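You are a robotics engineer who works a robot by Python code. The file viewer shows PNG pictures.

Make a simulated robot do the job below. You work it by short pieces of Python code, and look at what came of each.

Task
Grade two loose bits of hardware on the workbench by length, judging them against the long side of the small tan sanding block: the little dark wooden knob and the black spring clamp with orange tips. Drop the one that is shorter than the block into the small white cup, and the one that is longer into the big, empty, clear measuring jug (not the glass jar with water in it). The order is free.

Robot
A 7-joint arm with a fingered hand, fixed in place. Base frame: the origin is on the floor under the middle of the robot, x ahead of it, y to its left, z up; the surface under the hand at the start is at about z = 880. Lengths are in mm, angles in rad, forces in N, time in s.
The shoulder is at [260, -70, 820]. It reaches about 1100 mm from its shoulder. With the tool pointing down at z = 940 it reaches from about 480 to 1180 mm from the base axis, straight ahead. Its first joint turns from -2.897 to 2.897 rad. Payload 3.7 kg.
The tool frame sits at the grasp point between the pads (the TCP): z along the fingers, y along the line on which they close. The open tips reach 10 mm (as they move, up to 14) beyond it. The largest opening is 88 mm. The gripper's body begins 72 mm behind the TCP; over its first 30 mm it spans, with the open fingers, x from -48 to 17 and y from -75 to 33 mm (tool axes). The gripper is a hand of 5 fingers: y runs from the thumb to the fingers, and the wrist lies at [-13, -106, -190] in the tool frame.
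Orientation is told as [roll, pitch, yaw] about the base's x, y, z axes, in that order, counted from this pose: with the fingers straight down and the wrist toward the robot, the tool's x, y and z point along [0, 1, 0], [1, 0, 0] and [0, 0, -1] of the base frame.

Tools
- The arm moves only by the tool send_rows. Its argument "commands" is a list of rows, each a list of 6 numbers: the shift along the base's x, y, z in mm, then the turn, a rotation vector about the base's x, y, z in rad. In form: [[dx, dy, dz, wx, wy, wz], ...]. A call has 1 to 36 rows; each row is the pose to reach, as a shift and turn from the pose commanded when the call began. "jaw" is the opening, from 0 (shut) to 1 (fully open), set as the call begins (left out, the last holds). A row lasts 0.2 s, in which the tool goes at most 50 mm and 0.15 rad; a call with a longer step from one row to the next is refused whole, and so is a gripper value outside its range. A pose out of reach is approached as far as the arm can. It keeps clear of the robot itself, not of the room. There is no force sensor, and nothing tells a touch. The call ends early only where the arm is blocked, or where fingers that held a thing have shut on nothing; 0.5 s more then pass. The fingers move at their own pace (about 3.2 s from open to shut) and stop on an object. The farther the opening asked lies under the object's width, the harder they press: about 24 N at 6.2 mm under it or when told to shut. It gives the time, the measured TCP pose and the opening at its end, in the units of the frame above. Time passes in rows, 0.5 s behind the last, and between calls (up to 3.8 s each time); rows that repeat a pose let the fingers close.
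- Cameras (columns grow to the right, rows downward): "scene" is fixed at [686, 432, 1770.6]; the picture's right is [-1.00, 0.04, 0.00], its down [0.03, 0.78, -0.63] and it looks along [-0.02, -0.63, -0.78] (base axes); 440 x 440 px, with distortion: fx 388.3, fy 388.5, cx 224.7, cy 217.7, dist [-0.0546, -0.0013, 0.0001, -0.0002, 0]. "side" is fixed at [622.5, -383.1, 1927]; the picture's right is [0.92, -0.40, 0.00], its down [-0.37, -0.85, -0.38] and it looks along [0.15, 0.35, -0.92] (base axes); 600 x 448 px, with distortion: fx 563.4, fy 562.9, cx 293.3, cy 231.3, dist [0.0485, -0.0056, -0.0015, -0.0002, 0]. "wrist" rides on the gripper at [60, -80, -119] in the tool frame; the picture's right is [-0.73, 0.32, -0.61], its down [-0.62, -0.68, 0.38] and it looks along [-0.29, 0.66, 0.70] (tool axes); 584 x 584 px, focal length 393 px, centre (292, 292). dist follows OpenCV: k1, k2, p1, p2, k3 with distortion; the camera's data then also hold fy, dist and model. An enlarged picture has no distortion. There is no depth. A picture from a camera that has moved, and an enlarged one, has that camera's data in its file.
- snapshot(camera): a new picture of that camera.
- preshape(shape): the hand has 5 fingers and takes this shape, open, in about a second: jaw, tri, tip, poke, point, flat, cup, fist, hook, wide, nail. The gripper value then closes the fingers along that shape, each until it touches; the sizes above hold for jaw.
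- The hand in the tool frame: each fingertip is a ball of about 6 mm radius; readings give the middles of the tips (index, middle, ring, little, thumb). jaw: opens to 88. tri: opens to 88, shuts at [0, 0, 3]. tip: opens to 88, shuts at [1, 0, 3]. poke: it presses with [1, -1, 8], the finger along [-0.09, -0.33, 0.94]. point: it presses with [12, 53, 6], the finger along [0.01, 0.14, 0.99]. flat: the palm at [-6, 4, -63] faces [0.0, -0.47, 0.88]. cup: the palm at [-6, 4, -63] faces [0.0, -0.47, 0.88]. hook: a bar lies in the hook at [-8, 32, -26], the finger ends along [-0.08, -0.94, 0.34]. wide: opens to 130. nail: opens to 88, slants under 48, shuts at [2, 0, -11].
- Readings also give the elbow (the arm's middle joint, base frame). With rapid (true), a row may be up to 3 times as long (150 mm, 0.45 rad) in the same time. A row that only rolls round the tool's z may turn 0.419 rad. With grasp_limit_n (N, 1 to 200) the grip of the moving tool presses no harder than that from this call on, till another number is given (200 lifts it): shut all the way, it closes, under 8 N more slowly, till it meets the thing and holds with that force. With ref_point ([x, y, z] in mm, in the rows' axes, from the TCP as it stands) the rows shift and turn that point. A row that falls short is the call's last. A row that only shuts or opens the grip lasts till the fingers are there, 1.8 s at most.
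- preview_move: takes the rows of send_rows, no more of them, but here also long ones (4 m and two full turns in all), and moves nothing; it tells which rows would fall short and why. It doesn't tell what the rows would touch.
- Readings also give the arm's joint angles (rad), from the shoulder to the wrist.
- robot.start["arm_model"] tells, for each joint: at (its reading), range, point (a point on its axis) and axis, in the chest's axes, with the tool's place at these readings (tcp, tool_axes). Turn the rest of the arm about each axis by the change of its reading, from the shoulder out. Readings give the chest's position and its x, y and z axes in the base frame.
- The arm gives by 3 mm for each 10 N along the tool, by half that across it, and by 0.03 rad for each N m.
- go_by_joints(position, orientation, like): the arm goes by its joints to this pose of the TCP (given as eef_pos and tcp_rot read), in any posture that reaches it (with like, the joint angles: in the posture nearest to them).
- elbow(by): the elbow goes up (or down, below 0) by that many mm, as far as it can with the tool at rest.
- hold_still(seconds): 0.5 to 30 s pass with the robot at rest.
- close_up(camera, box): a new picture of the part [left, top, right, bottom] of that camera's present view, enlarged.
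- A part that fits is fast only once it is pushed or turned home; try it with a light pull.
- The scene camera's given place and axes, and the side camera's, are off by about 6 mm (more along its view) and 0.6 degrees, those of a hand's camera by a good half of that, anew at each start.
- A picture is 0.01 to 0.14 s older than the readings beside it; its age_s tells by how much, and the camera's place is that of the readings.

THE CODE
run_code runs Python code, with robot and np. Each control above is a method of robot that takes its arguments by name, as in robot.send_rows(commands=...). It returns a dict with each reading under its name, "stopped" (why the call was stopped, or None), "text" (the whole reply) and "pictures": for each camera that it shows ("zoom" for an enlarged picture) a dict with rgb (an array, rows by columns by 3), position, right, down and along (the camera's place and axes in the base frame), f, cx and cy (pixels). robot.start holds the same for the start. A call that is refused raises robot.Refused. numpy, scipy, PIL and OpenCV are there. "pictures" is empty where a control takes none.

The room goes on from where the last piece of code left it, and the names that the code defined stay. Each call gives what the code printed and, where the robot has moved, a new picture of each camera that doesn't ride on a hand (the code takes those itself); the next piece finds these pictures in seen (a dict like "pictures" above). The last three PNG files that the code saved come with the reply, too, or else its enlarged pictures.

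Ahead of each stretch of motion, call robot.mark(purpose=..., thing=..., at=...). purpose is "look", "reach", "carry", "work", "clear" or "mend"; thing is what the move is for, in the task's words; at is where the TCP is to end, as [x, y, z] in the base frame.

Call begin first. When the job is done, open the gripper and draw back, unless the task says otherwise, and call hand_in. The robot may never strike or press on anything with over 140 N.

Request:
begin()

```text
The code runs in /workdir/runs/start0.
t: 0.0
eef_pos: [619.5, 96.1, 1314.3]
tcp_rot: [-0.001, 0.0, -0.001]
grip_width: 87.7
shape: jaw
fingertips: [[4.9, 49.5, 2.1], [-8.6, 49.7, 2.9], [-23.2, 50.1, 0.6], [-36.6, 48.0, -15.6], [0.0, -50.0, 0.7]]
joint angles: [-0.133, -0.223, 0.283, 1.323, -0.192, 1.438, 0.393]
elbow: [195.6, -65.0, 1284.6]
chest position: [261.4, 1.0, 818.3]
chest axes: [[1.0, -0.0002, -0.0008], [0.0002, 1.0, 0.0001], [0.0008, -0.0001, 1.0]]
at 0 s; pictures: scene, side
```

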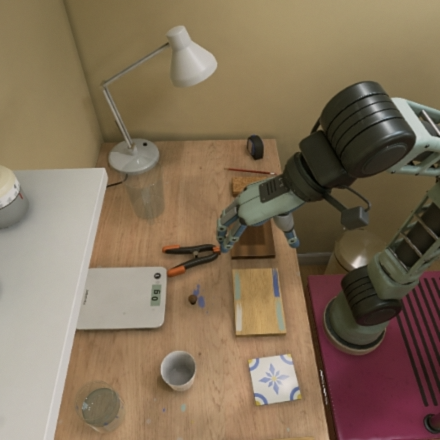

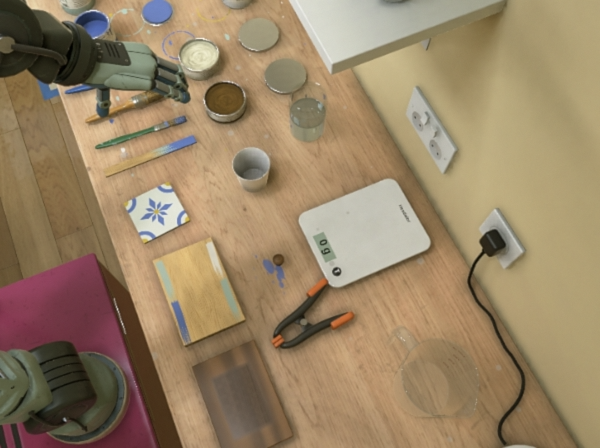

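```python
from PIL import Image
import cv2, json
print({k:v for k,v in robot.start.items() if k!='pictures'})
for k,p in robot.start['pictures'].items():
    print(k,{a:b for a,b in p.items() if a!='rgb'})
def save(p,n,s=1):
    im=Image.fromarray(p['rgb'].astype(np.uint8))
    if s!=1: im=im.resize((int(im.width*s),int(im.height*s)),Image.LANCZOS)
    im.save(n)
save(robot.start['pictures']['scene'],'scene.png',2.4)
save(robot.start['pictures']['side'],'side.png',2)
```

```text
{'stopped': None, 'text': 't: 0.0\neef_pos: [619.5, 96.1, 1314.3]\ntcp_rot: [-0.001, 0.0, -0.001]\ngrip_width: 87.7\nshape: jaw\nfingertips: [[4.9, 49.5, 2.1], [-8.6, 49.7, 2.9], [-23.2, 50.1, 0.6], [-36.6, 48.0, -15.6], [0.0, -50.0, 0.7]]\njoint angles: [-0.133, -0.223, 0.283, 1.323, -0.192, 1.438, 0.393]\nelbow: [195.6, -65.0, 1284.6]\nchest position: [261.4, 1.0, 818.3]\nchest axes: [[1.0, -0.0002, -0.0008], [0.0002, 1.0, 0.0001], [0.0008, -0.0001, 1.0]]', 't': 0.0, 'eef_pos': [619.5, 96.1, 1314.3], 'tcp_rot': [-0.001, 0.0, -0.001], 'grip_width': 87.7, 'shape': 'jaw', 'fingertips': [[4.9, 49.5, 2.1], [-8.6, 49.7, 2.9], [-23.2, 50.1, 0.6], [-36.6, 48.0, -15.6], [0.0, -50.0, 0.7]], 'joint angles': [-0.133, -0.223, 0.283, 1.323, -0.192, 1.438, 0.393], 'elbow': [195.6, -65.0, 1284.6], 'chest position': [261.4, 1.0, 818.3], 'chest axes': [[1.0, -0.0002, -0.0008], [0.0002, 1.0, 0.0001], [0.0008, -0.0001, 1.0]], 'arm_model': {'at': [-0.13212, -0.22253, 0.28205, 1.32244, -0.19199, 1.43798, 0.3934], 'range': [[-2.86234, 2.86234], [-1.46608, 2.05949], [-2.56563, 2.56563], [0.03491, 2.56563], [-2.86234, 2.86234], [-2.00713, 2.00713], [-3.00197, 3.00197]], 'point': [[-0.5, -69.9, -159.4], [-0.6, -69.9, 0.6], [-31.4, -73.9, 137.0], [-65.7, -66.7, 464.3], [23.4, -21.7, 560.6], [251.4, 85.2, 686.0], [293.5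, 85.2, 630.2]], 'axis': [[0.0008, -0.0001, -1.0], [-0.1318, 0.9913, -0.0002], [-0.2196, -0.029, 0.9752], [-0.3956, 0.9163, -0.0619], [0.8104, 0.38, 0.4459], [-0.3059, 0.9236, -0.2311], [0.6025, -0.0002, -0.7981]], 'slides': [False, False, False, False, False, False, False], 'tcp': [357.4, 97.7, 496.3], 'tool_axes': [[0.0001, 1.0, -0.0002], [1.0, -0.0001, 0.0008], [0.0008, -0.0002, -1.0]]}}
scene {'position': array([ 686. ,  432. , 1770.6]), 'right': array([-0.9994,  0.036 ,  0.    ]), 'down': array([ 0.028 ,  0.7777, -0.628 ]), 'along': array([-0.0226, -0.6276, -0.7782]), 'f': 388.3, 'cx': 224.7, 'cy': 217.7, 'fy': 388.5, 'dist': array([-0.0546, -0.0013,  0.0001, -0.0002,  0.    ]), 'model': 'radial', 'age_s': 0.078}
wrist {'position': array([ 540.2,  159.1, 1434.5]), 'right': array([ 0.3232, -0.726 ,  0.6071]), 'down': array([-0.6818, -0.6236, -0.3826]), 'along': array([ 0.6563, -0.2903, -0.6964]), 'f': 392.7, 'cx': 292.0, 'cy': 292.0, 'age_s': 0.078}
side {'position': array([ 622.5, -383.1, 1927. ]), 'right': array([ 0.9159, -0.4014,  0.    ]), 'down': array([-0.3705, -0.8453, -0.3849]), 'along': array([ 0.1545,  0.3525, -0.923 ]), 'f': 563.4, 'cx': 293.3, 'cy': 231.3, 'fy': 562.9, 'dist': array([ 0.0485, -0.0056, -0.0015, -0.0002,  0.    ]), 'model': 'radial', 'age_s': 0.086}
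at 0 s; pictures: scene.png, side.png
```

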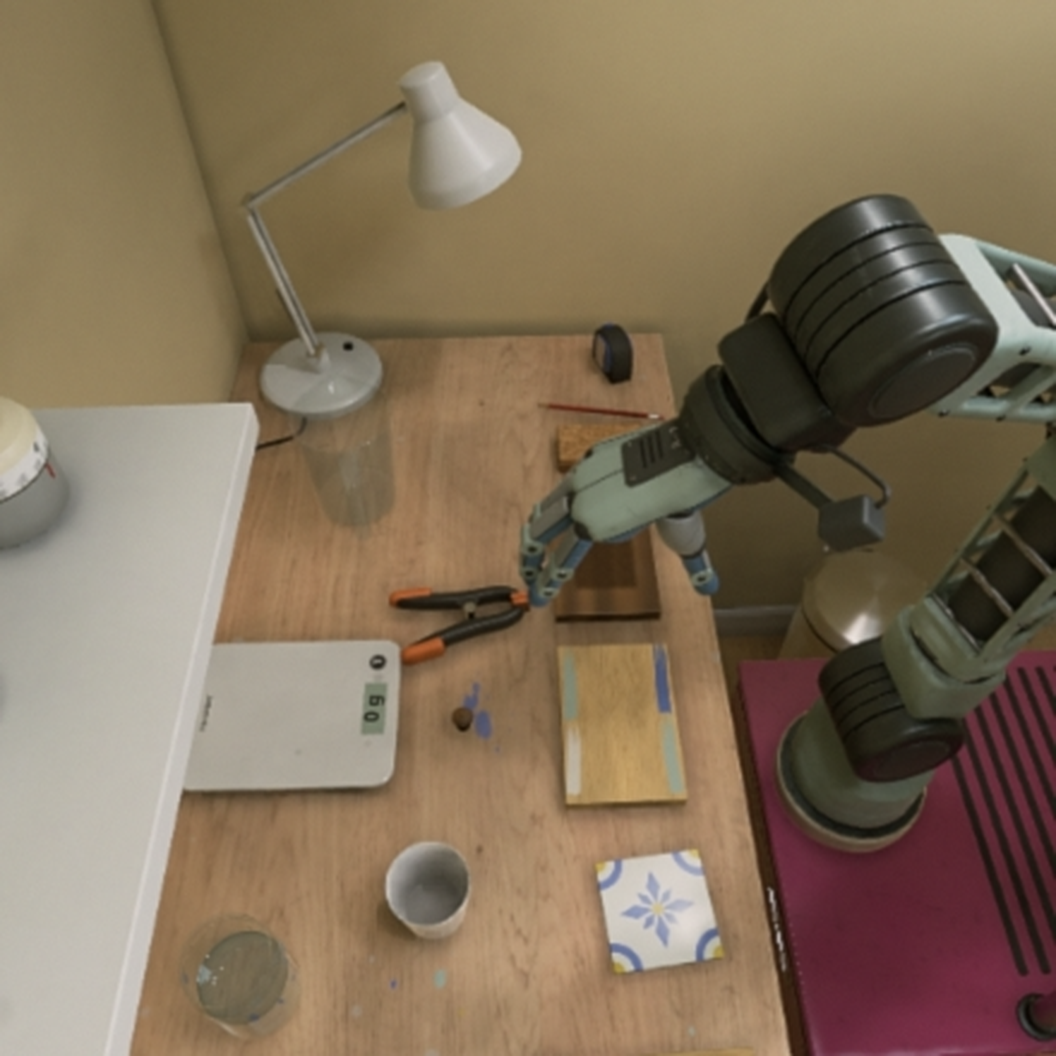

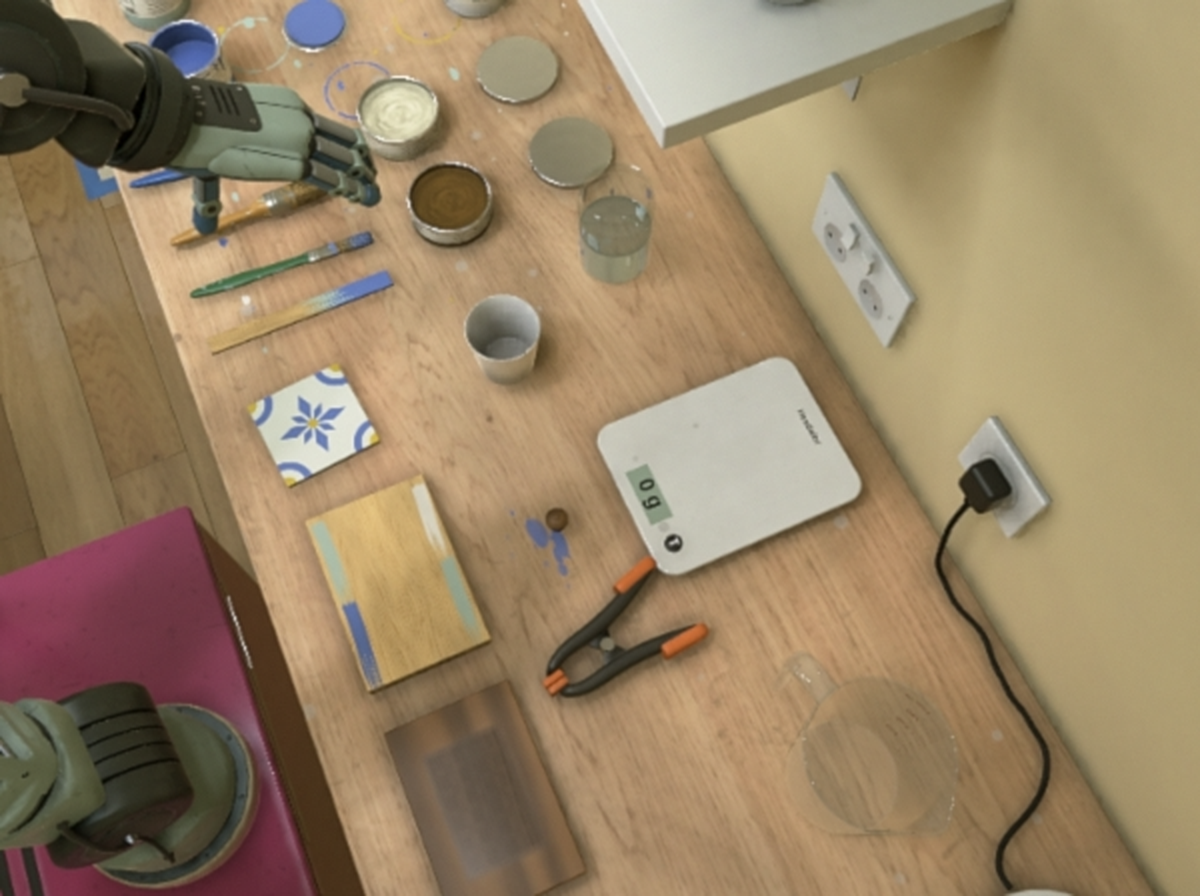

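```python
save(robot.start['pictures']['wrist'],'w0.png',1.6)
def zoom(cam,box,name=None,s=1):
    r=robot.close_up(camera=cam,box=box)
    p=r['pictures']['zoom']
    if name: save(p,name,s)
    return p
z1=zoom('side',[255,235,375,355],'z1.png',2)
z2=zoom('scene',[145,215,245,315],'z2.png',2)
for z in (z1,z2): print(z['rgb'].shape,{a:b for a,b in z.items() if a!='rgb'})
```

```text
(447, 600, 3) {'position': array([ 622.5, -383.1, 1927. ]), 'right': array([ 0.9159, -0.4014,  0.    ]), 'down': array([-0.3705, -0.8453, -0.3849]), 'along': array([ 0.1545,  0.3525, -0.923 ]), 'f': 2098.5, 'cx': 219.2, 'cy': -13.9, 'age_s': 0.086}
(440, 440, 3) {'position': array([ 686. ,  432. , 1770.6]), 'right': array([-0.9994,  0.036 ,  0.    ]), 'down': array([ 0.028 ,  0.7777, -0.628 ]), 'along': array([-0.0226, -0.6276, -0.7782]), 'f': 1700.0, 'cx': 350.9, 'cy': 11.8, 'age_s': 0.078}
at 0 s; pictures: w0.png, z1.png, z2.png
```

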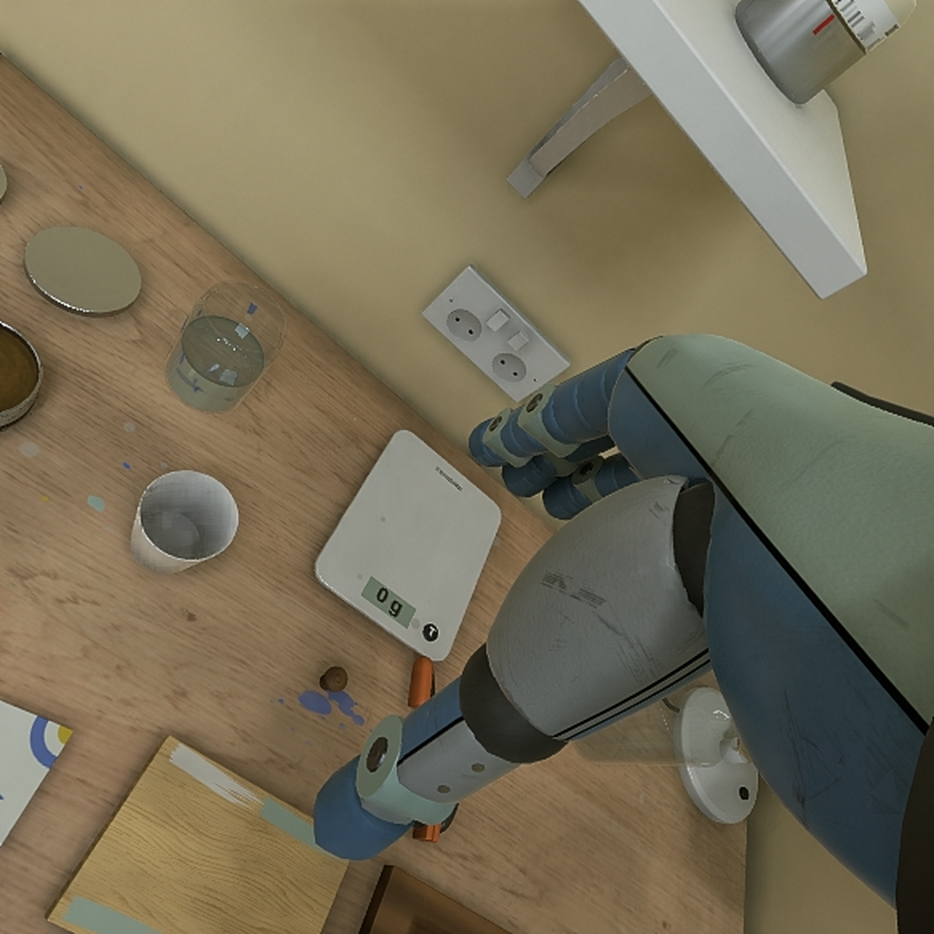

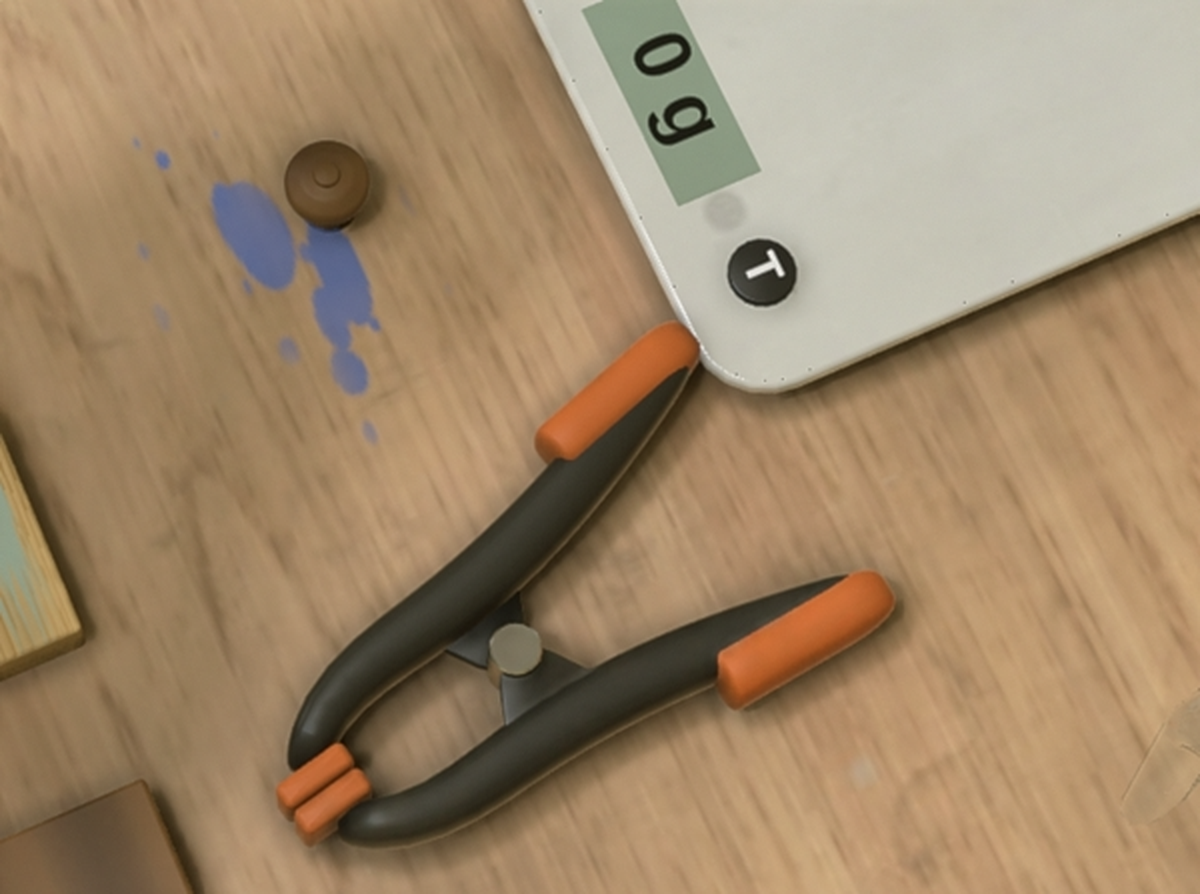

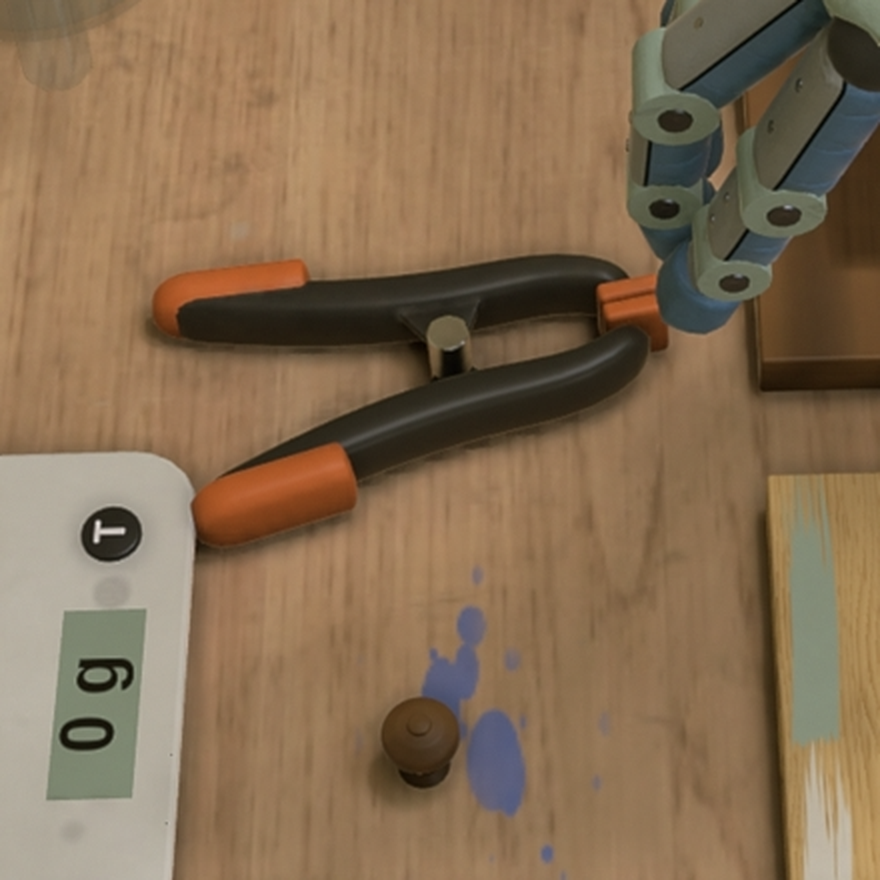

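```python
z3=zoom('side',[375,310,515,448],'z3.png',2)
z4=zoom('scene',[100,140,200,240],'z4.png',2)
z5=zoom('scene',[210,130,300,220],'z5.png',2)
for z in (z3,z4,z5): print(z['rgb'].shape,{a:b for a,b in z.items() if a in('f','cx','cy')})
```

```text
(447, 600, 3) {'f': 1834.1, 'cx': -190.5, 'cy': -255.0}
(440, 440, 3) {'f': 1692.8, 'cx': 547.7, 'cy': 341.8}
(440, 440, 3) {'f': 1889.5, 'cx': 71.6, 'cy': 428.7}
at 0 s; pictures: z3.png, z4.png, z5.png
```

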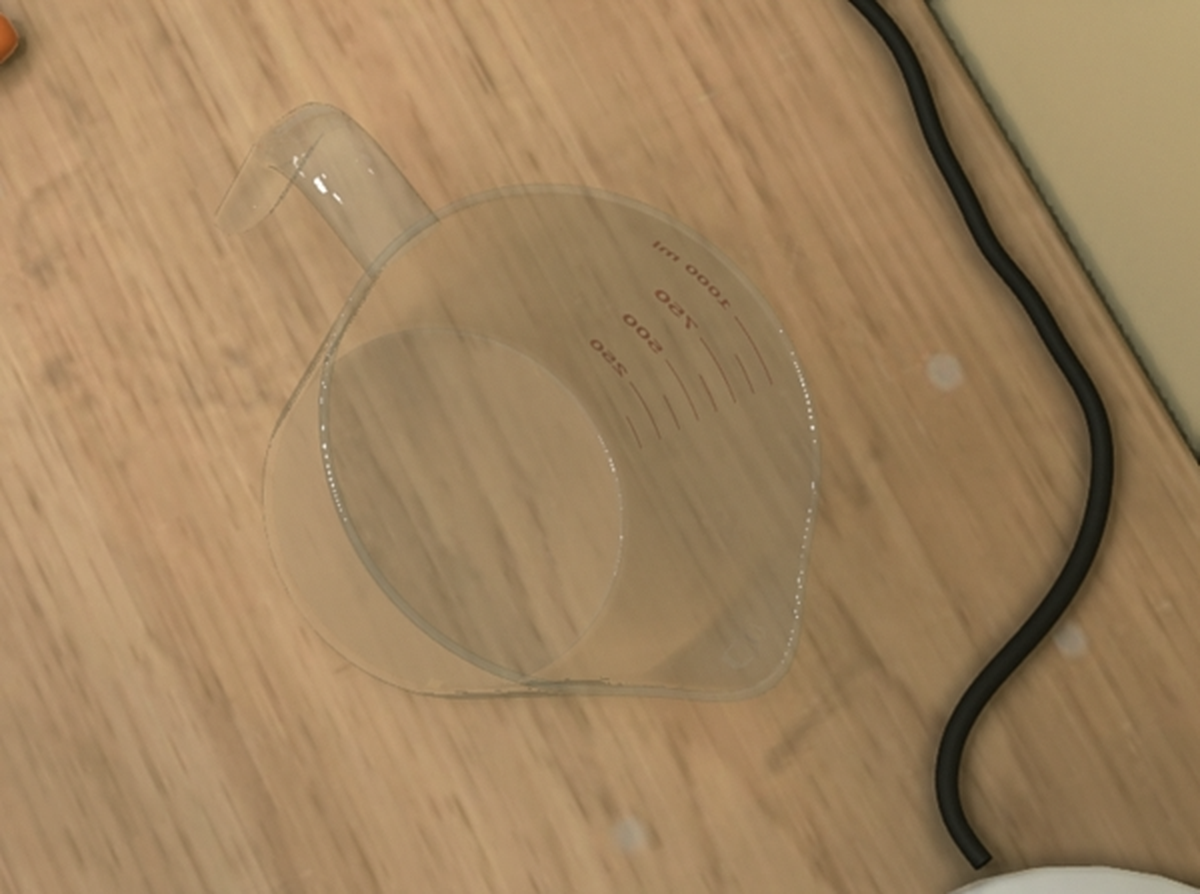

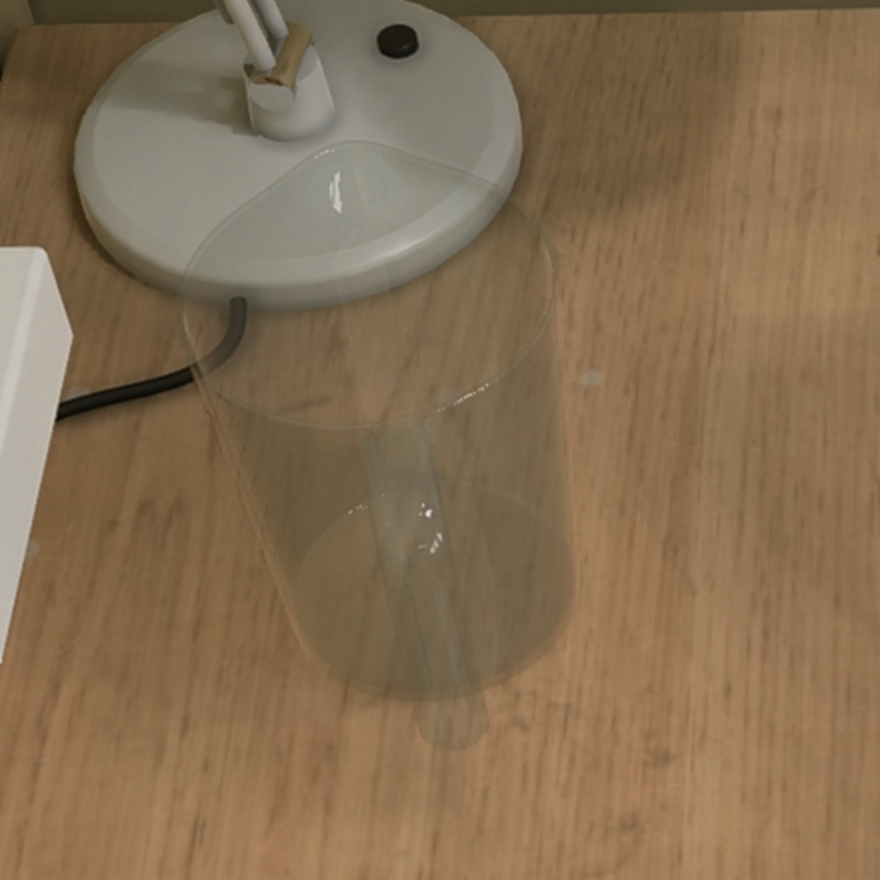

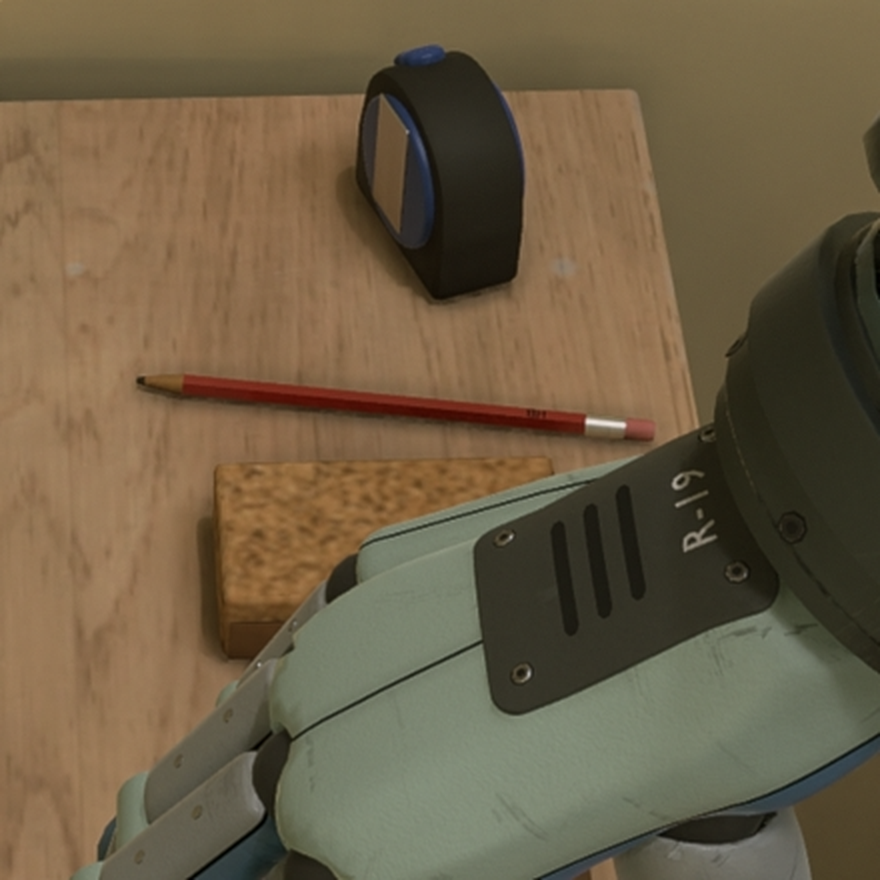

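```python
z6=zoom('side',[205,130,305,205],'z6.png',2)
z7=zoom('scene',[140,335,215,410],'z7.png',2)
z8=zoom('wrist',[165,355,295,485],'z8.png',1.5)
for z in (z6,z7,z8): print(z['rgb'].shape,{a:b for a,b in z.items() if a in('f','cx','cy')})
```

```text
(447, 600, 3) {'f': 3359.8, 'cx': 527.9, 'cy': 603.3}
(440, 440, 3) {'f': 2201.0, 'cx': 491.6, 'cy': -667.8}
(584, 584, 3) {'f': 1764.3, 'cx': 570.5, 'cy': -283.0}
at 0 s; pictures: z6.png, z7.png, z8.png
```

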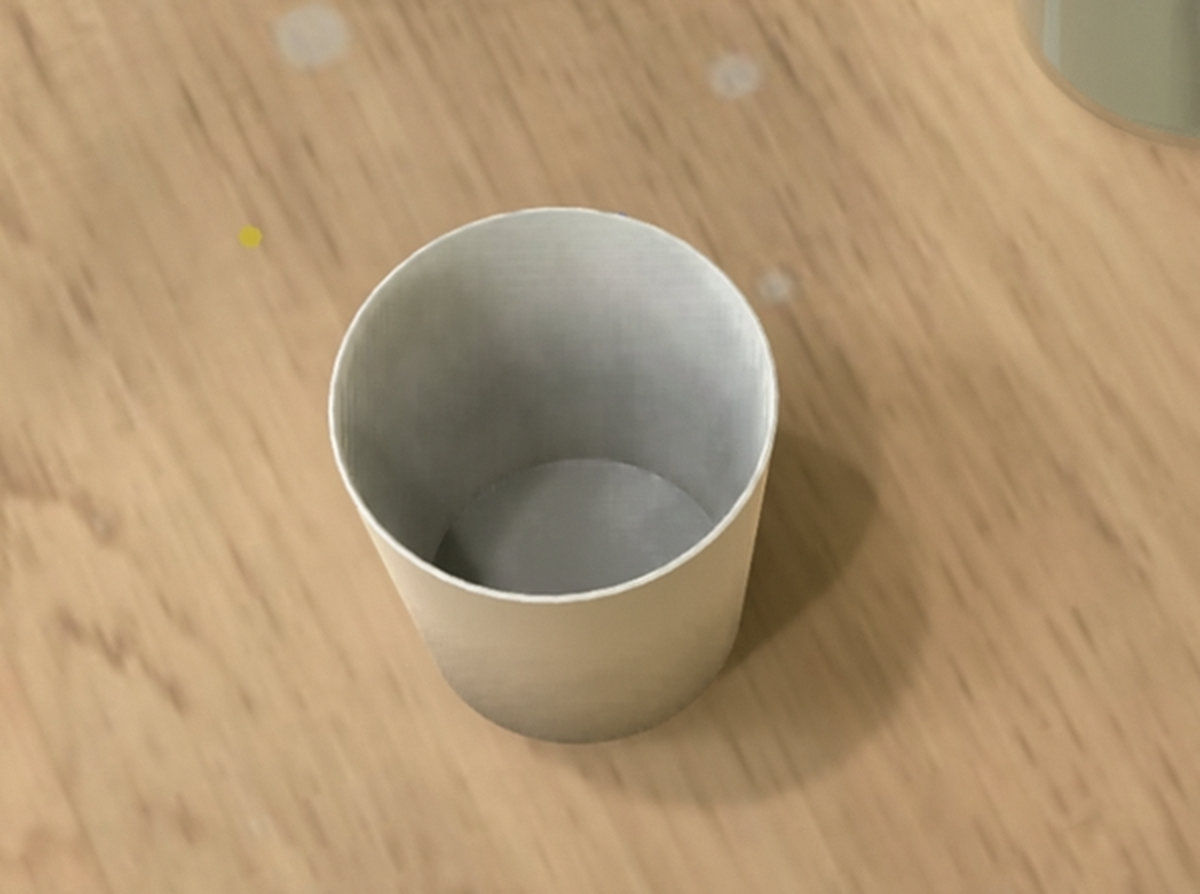

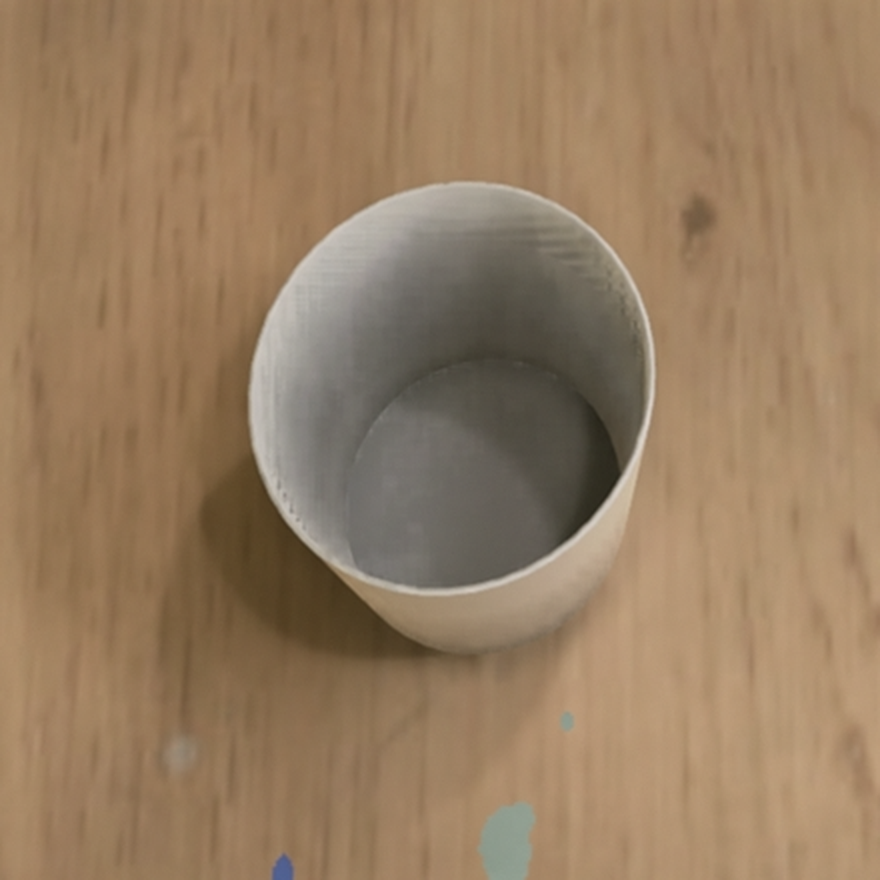

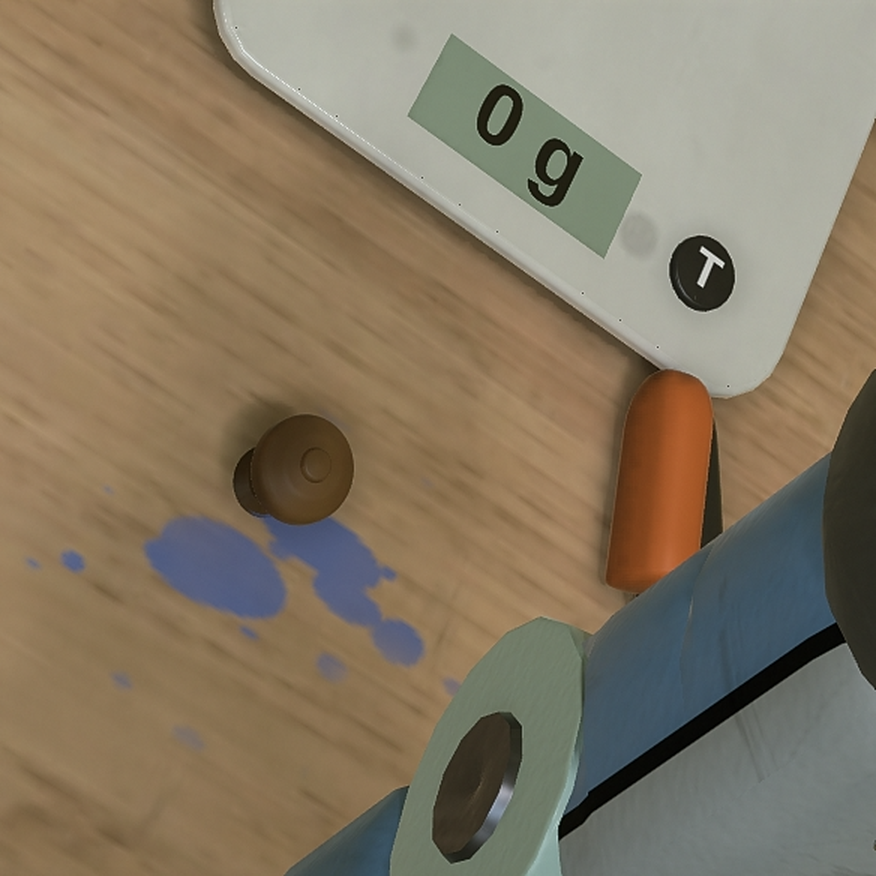

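```python
from scipy.spatial.transform import Rotation as Rot
from scipy.optimize import least_squares
np.set_printoptions(precision=1,suppress=True,linewidth=150)
def ray(p,u,v,s=1):
    u=u/s; v=v/s
    x=(u-p['cx'])/p['f']; y=(v-p['cy'])/p.get('fy',p['f'])
    if 'dist' in p:
        x,y=cv2.undistortPoints(np.array([[[x,y]]],float),np.eye(3),np.array(p['dist'],float))[0,0]
    d=x*np.array(p['right'])+y*np.array(p['down'])+np.array(p['along'])
    return np.array(p['position'],float),d/np.linalg.norm(d)
def proj(p,X,s=1):
    X=np.atleast_2d(X)-p['position']
    c=np.stack([X@p['right'],X@p['down'],X@p['along']],1)
    x=c[:,0]/c[:,2]; y=c[:,1]/c[:,2]
    if 'dist' in p:
        k=p['dist'];r2=x*x+y*y;g=1+k[0]*r2+k[1]*r2*r2
        x,y=x*g+2*k[2]*x*y+k[3]*(r2+2*x*x),y*g+k[2]*(r2+2*y*y)+2*k[3]*x*y
    return np.stack([x*p['f']+p['cx'],y*p.get('fy',p['f'])+p['cy']],1)*s
def tri(*rs):
    A=np.zeros((3,3));b=np.zeros(3)
    for o,d in rs:
        M=np.eye(3)-np.outer(d,d);A+=M;b+=M@o
    X=np.linalg.solve(A,b)
    return X,np.array([np.linalg.norm(np.cross(X-o,d)) for o,d in rs])
def onz(r,z):
    o,d=r;return o+d*(z-o[2])/d[2]
obs={
'knobtop':[(z1,326,174,2),(z2,419,726,2),(z8,316,464,1.5)],
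'dot':[(z1,163,159,2),(z2,547,853,2),(z8,72,560,1.5)],
'blob':[(z1,349,371,2),(z2,471,625,2),(z8,398,642,1.5)],
'blob2':[(z1,289,349,2),(z2,512,659,2),(z8,331,666,1.5)],
'lcd1':[(z1,679,206,2),(z2,64,611,2),(z8,605,257,1.5)],
'lcd2':[(z1,761,171,2),(z2,146,609,2),(z8,642,175,1.5)],
'lcd3':[(z1,582,10,2),(z2,47,799,2),(z8,408,116,1.5)],
'pin':[(z1,516,647,2),(z2,449,331,2)],
'spot':[(z1,862,771,2),(z2,238,230,2)],
'cuprim':[(z6,553,404,2),(z7,452,388,2)],
'spot2':[(z6,775,287,2),(z7,180,752,2)],
'spot3':[(z3,629,834,2),(z4,591,378,2)],
'spout':[(z3,772,690,2),(z4,352,141,2)],
'cordend':[(z3,984,862,2),(z4,238,298,2)],
}
for k,o in obs.items():
    print(k,*tri(*[ray(*a) for a in o]))
print('block',onz(ray(z5,216,465,2),908),onz(ray(z5,551,457,2),908),onz(ray(z5,222,622,2),908))
```

```text
knobtop [747.2 -31.2 892.8] [2.8 8.5 9.9]
dot [711.7  -1.8 868.6] [3.  8.  9.6]
blob [733.6 -76.1 869.9] [ 2.5  8.8 10. ]
blob2 [721.6 -64.2 869.8] [2.5 8.6 9.9]
lcd1 [838.3 -75.6 883.5] [10.9 19.  14.1]
lcd2 [842.1 -73.4 895. ] [ 7.7 15.3  9.4]
lcd3 [838.4 -14.9 882.7] [11.3 18.6 13.6]
pin [ 742.2 -161.8  884.9] [1.3 1.3]
spot [ 813.2 -221.2  859.2] [1.6 1.6]
cuprim [772.5 164.6 933.6] [2.5 2.5]
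spot2 [828.9 208.9 864.9] [2.7 2.7]
spot3 [ 864.4 -447.4  876.8] [24.9 24.9]
spout [ 904.1 -427.2 1005. ] [0.7 0.7]
cordend [ 976.8 -495.4  867.1] [0.1 0.1]
block [ 631.8 -424.2  908. ] [ 524.3 -423.9  908. ] [ 633.3 -356.2  908. ]
at 0 s; pictures: none, as the robot has not moved
```

```python
R0=np.array([[0,1,0],[1,0,0],[0,0,-1]],float).T
def Rtool(rpy): return Rot.from_euler('xyz',rpy).as_matrix()@R0
st=robot.start
def tipsW(r): return np.array(r['eef_pos'])+np.array(r['fingertips'])@Rtool(r['tcp_rot']).T
from PIL import ImageDraw
def overlay(p,pts,name,s=2,rad=None,lines=()):
    im=Image.fromarray(p['rgb'].astype(np.uint8)); im=im.resize((int(im.width*s),int(im.height*s)),Image.LANCZOS)
    d=ImageDraw.Draw(im)
    for X in np.atleast_2d(pts):
        if len(X)==0: continue
        u,v=proj(p,X,s)[0]
        r=2 if rad is None else rad*p['f']*s/((X-p['position'])@p['along'])
        d.ellipse([u-r,v-r,u+r,v+r],outline=(255,0,0))
    for L in lines:
        d.line([tuple(a) for a in proj(p,np.array(L),s)],fill=(0,255,0))
    im.save(name)
h1=zoom('side',[80,55,200,145]);h2=zoom('scene',[205,175,305,275])
overlay(h1,tipsW(st),'h1.png',2,6);overlay(h2,tipsW(st),'h2.png',2,6);overlay(st['pictures']['wrist'],tipsW(st),'h3.png',1.6,6)
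```

```text
at 0 s; pictures: h1.png, h2.png, h3.png
```

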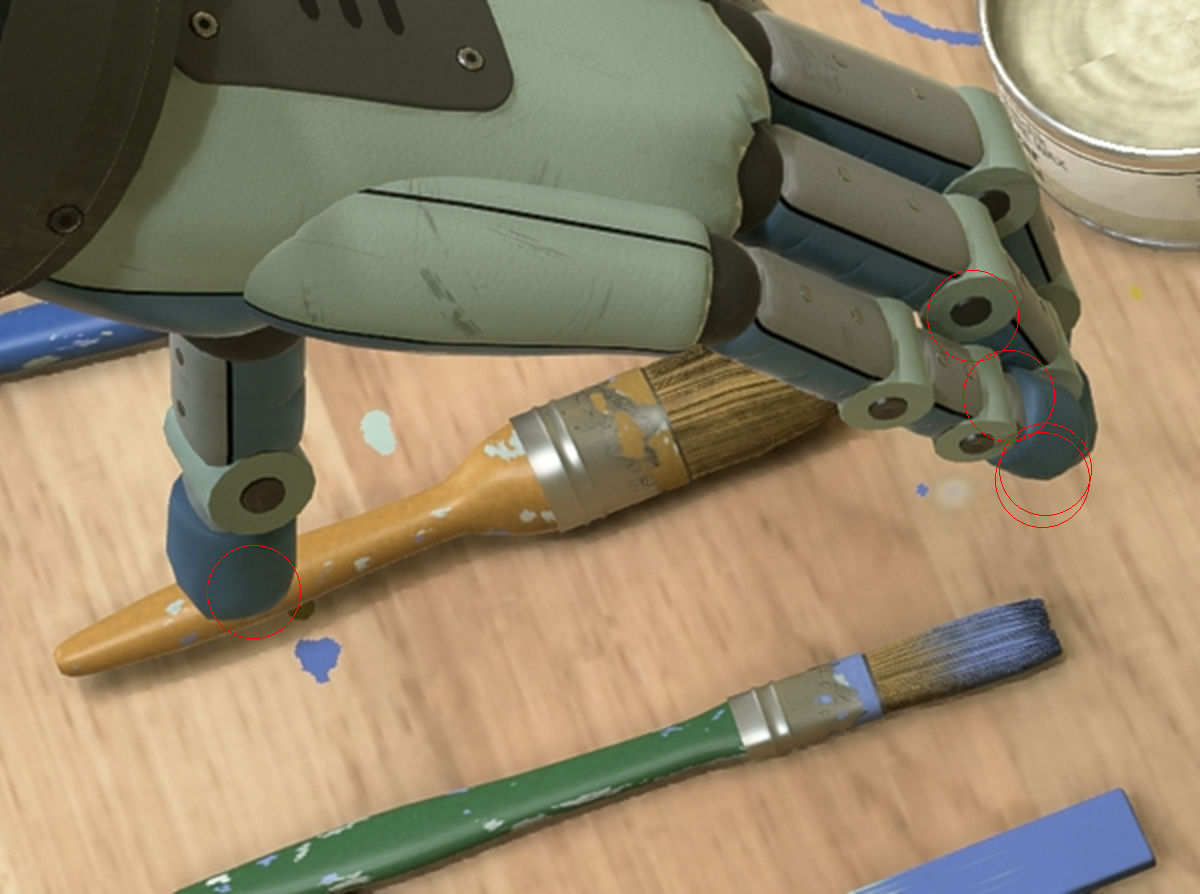

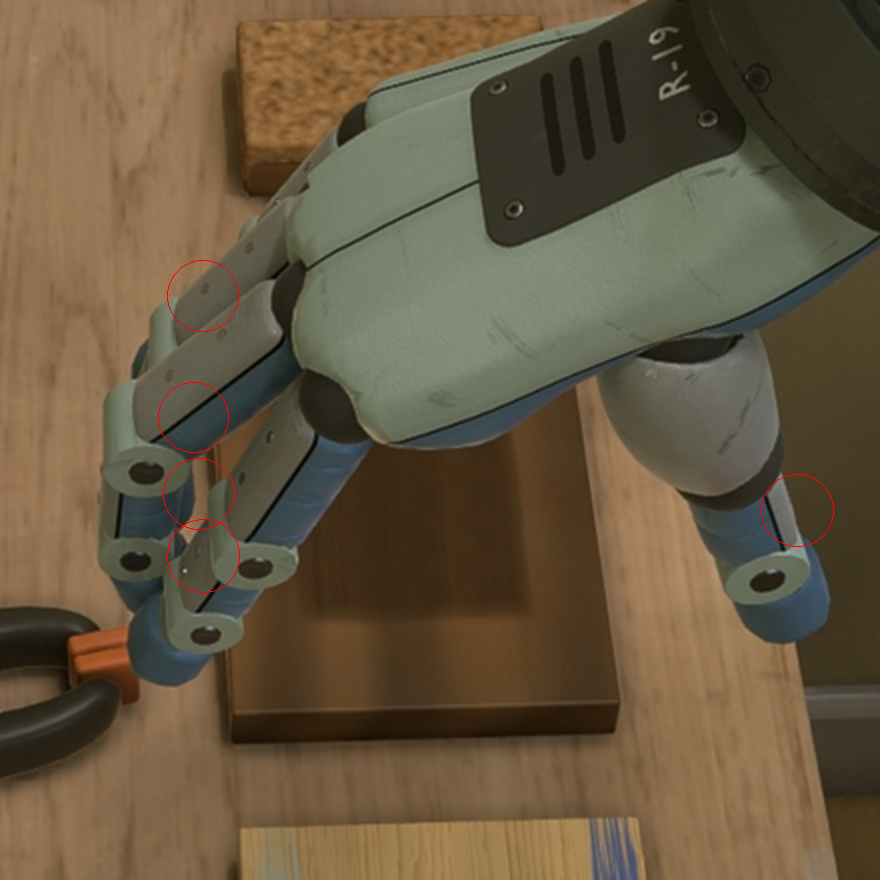

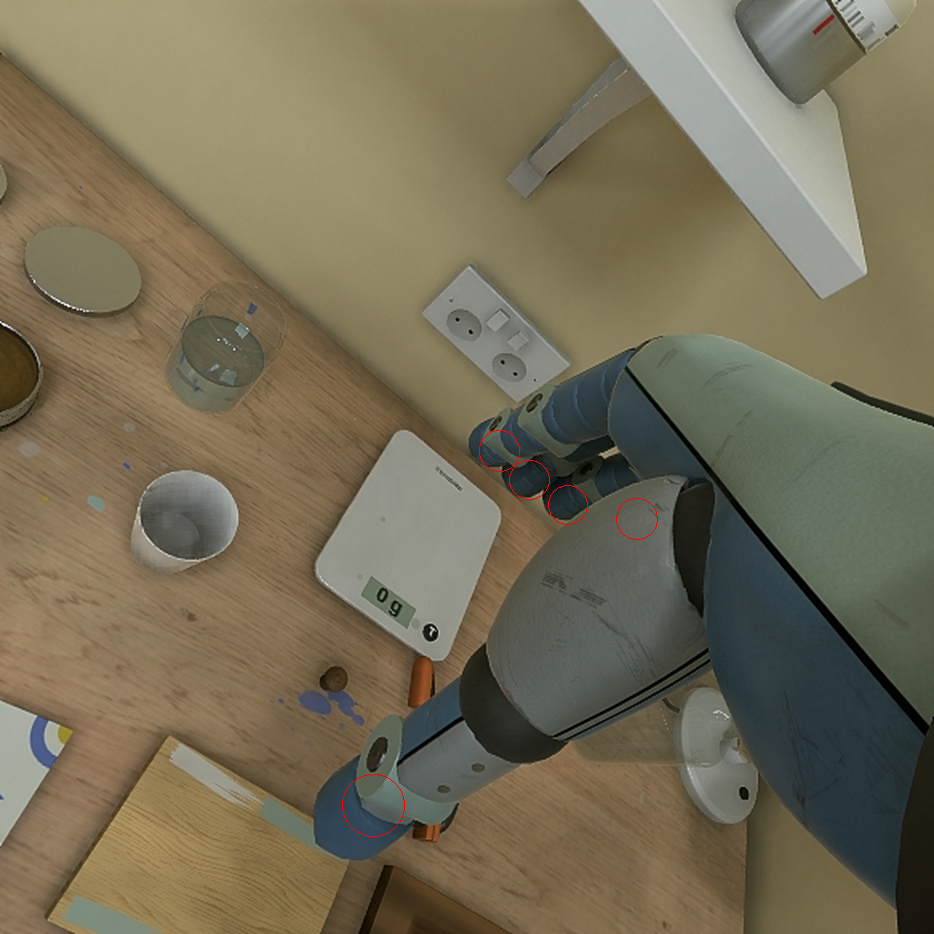

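```python
def ortho(p,z,x0,x1,y0,y1,res=0.5):
    xs=np.arange(x0,x1,res);ys=np.arange(y1,y0,-res)
    X,Y=np.meshgrid(xs,ys)
    uv=proj(p,np.stack([X.ravel(),Y.ravel(),np.full(X.size,z)],1))-0.5
    m=uv.reshape(*X.shape,2).astype(np.float32)
    return cv2.remap(p['rgb'].astype(np.uint8),m[...,0],m[...,1],cv2.INTER_CUBIC)
def mosaic(ps,z,box,res):
    out=None
    for p in ps:
        o=ortho(p,z,*box,res)
        msk=cv2.erode((o.sum(2)>0).astype(np.uint8),np.ones((7,7),np.uint8))>0
        if out is None: out=np.zeros_like(o)
        out[msk]=o[msk]
    return out
tiles={'side':[zoom('side',[x,y,x+160,y+120]) for x in (100,240,380) for y in (110,220,328)],
'scene':[zoom('scene',[x,y,x+120,y+120]) for x in (85,195) for y in (130,225,320)],
'wrist':[zoom('wrist',[x,y,x+200,y+200]) for x,y in ((0,200),(0,384),(160,250),(160,384),(300,384))]}
box=(480,1060,-560,300)
mos={k:mosaic(v,870,box,0.8) for k,v in tiles.items()}
for k in mos: Image.fromarray(mos[k]).save('m_%s.png'%k)
```

```text
at 0 s; pictures: m_side.png, m_scene.png, m_wrist.png
```

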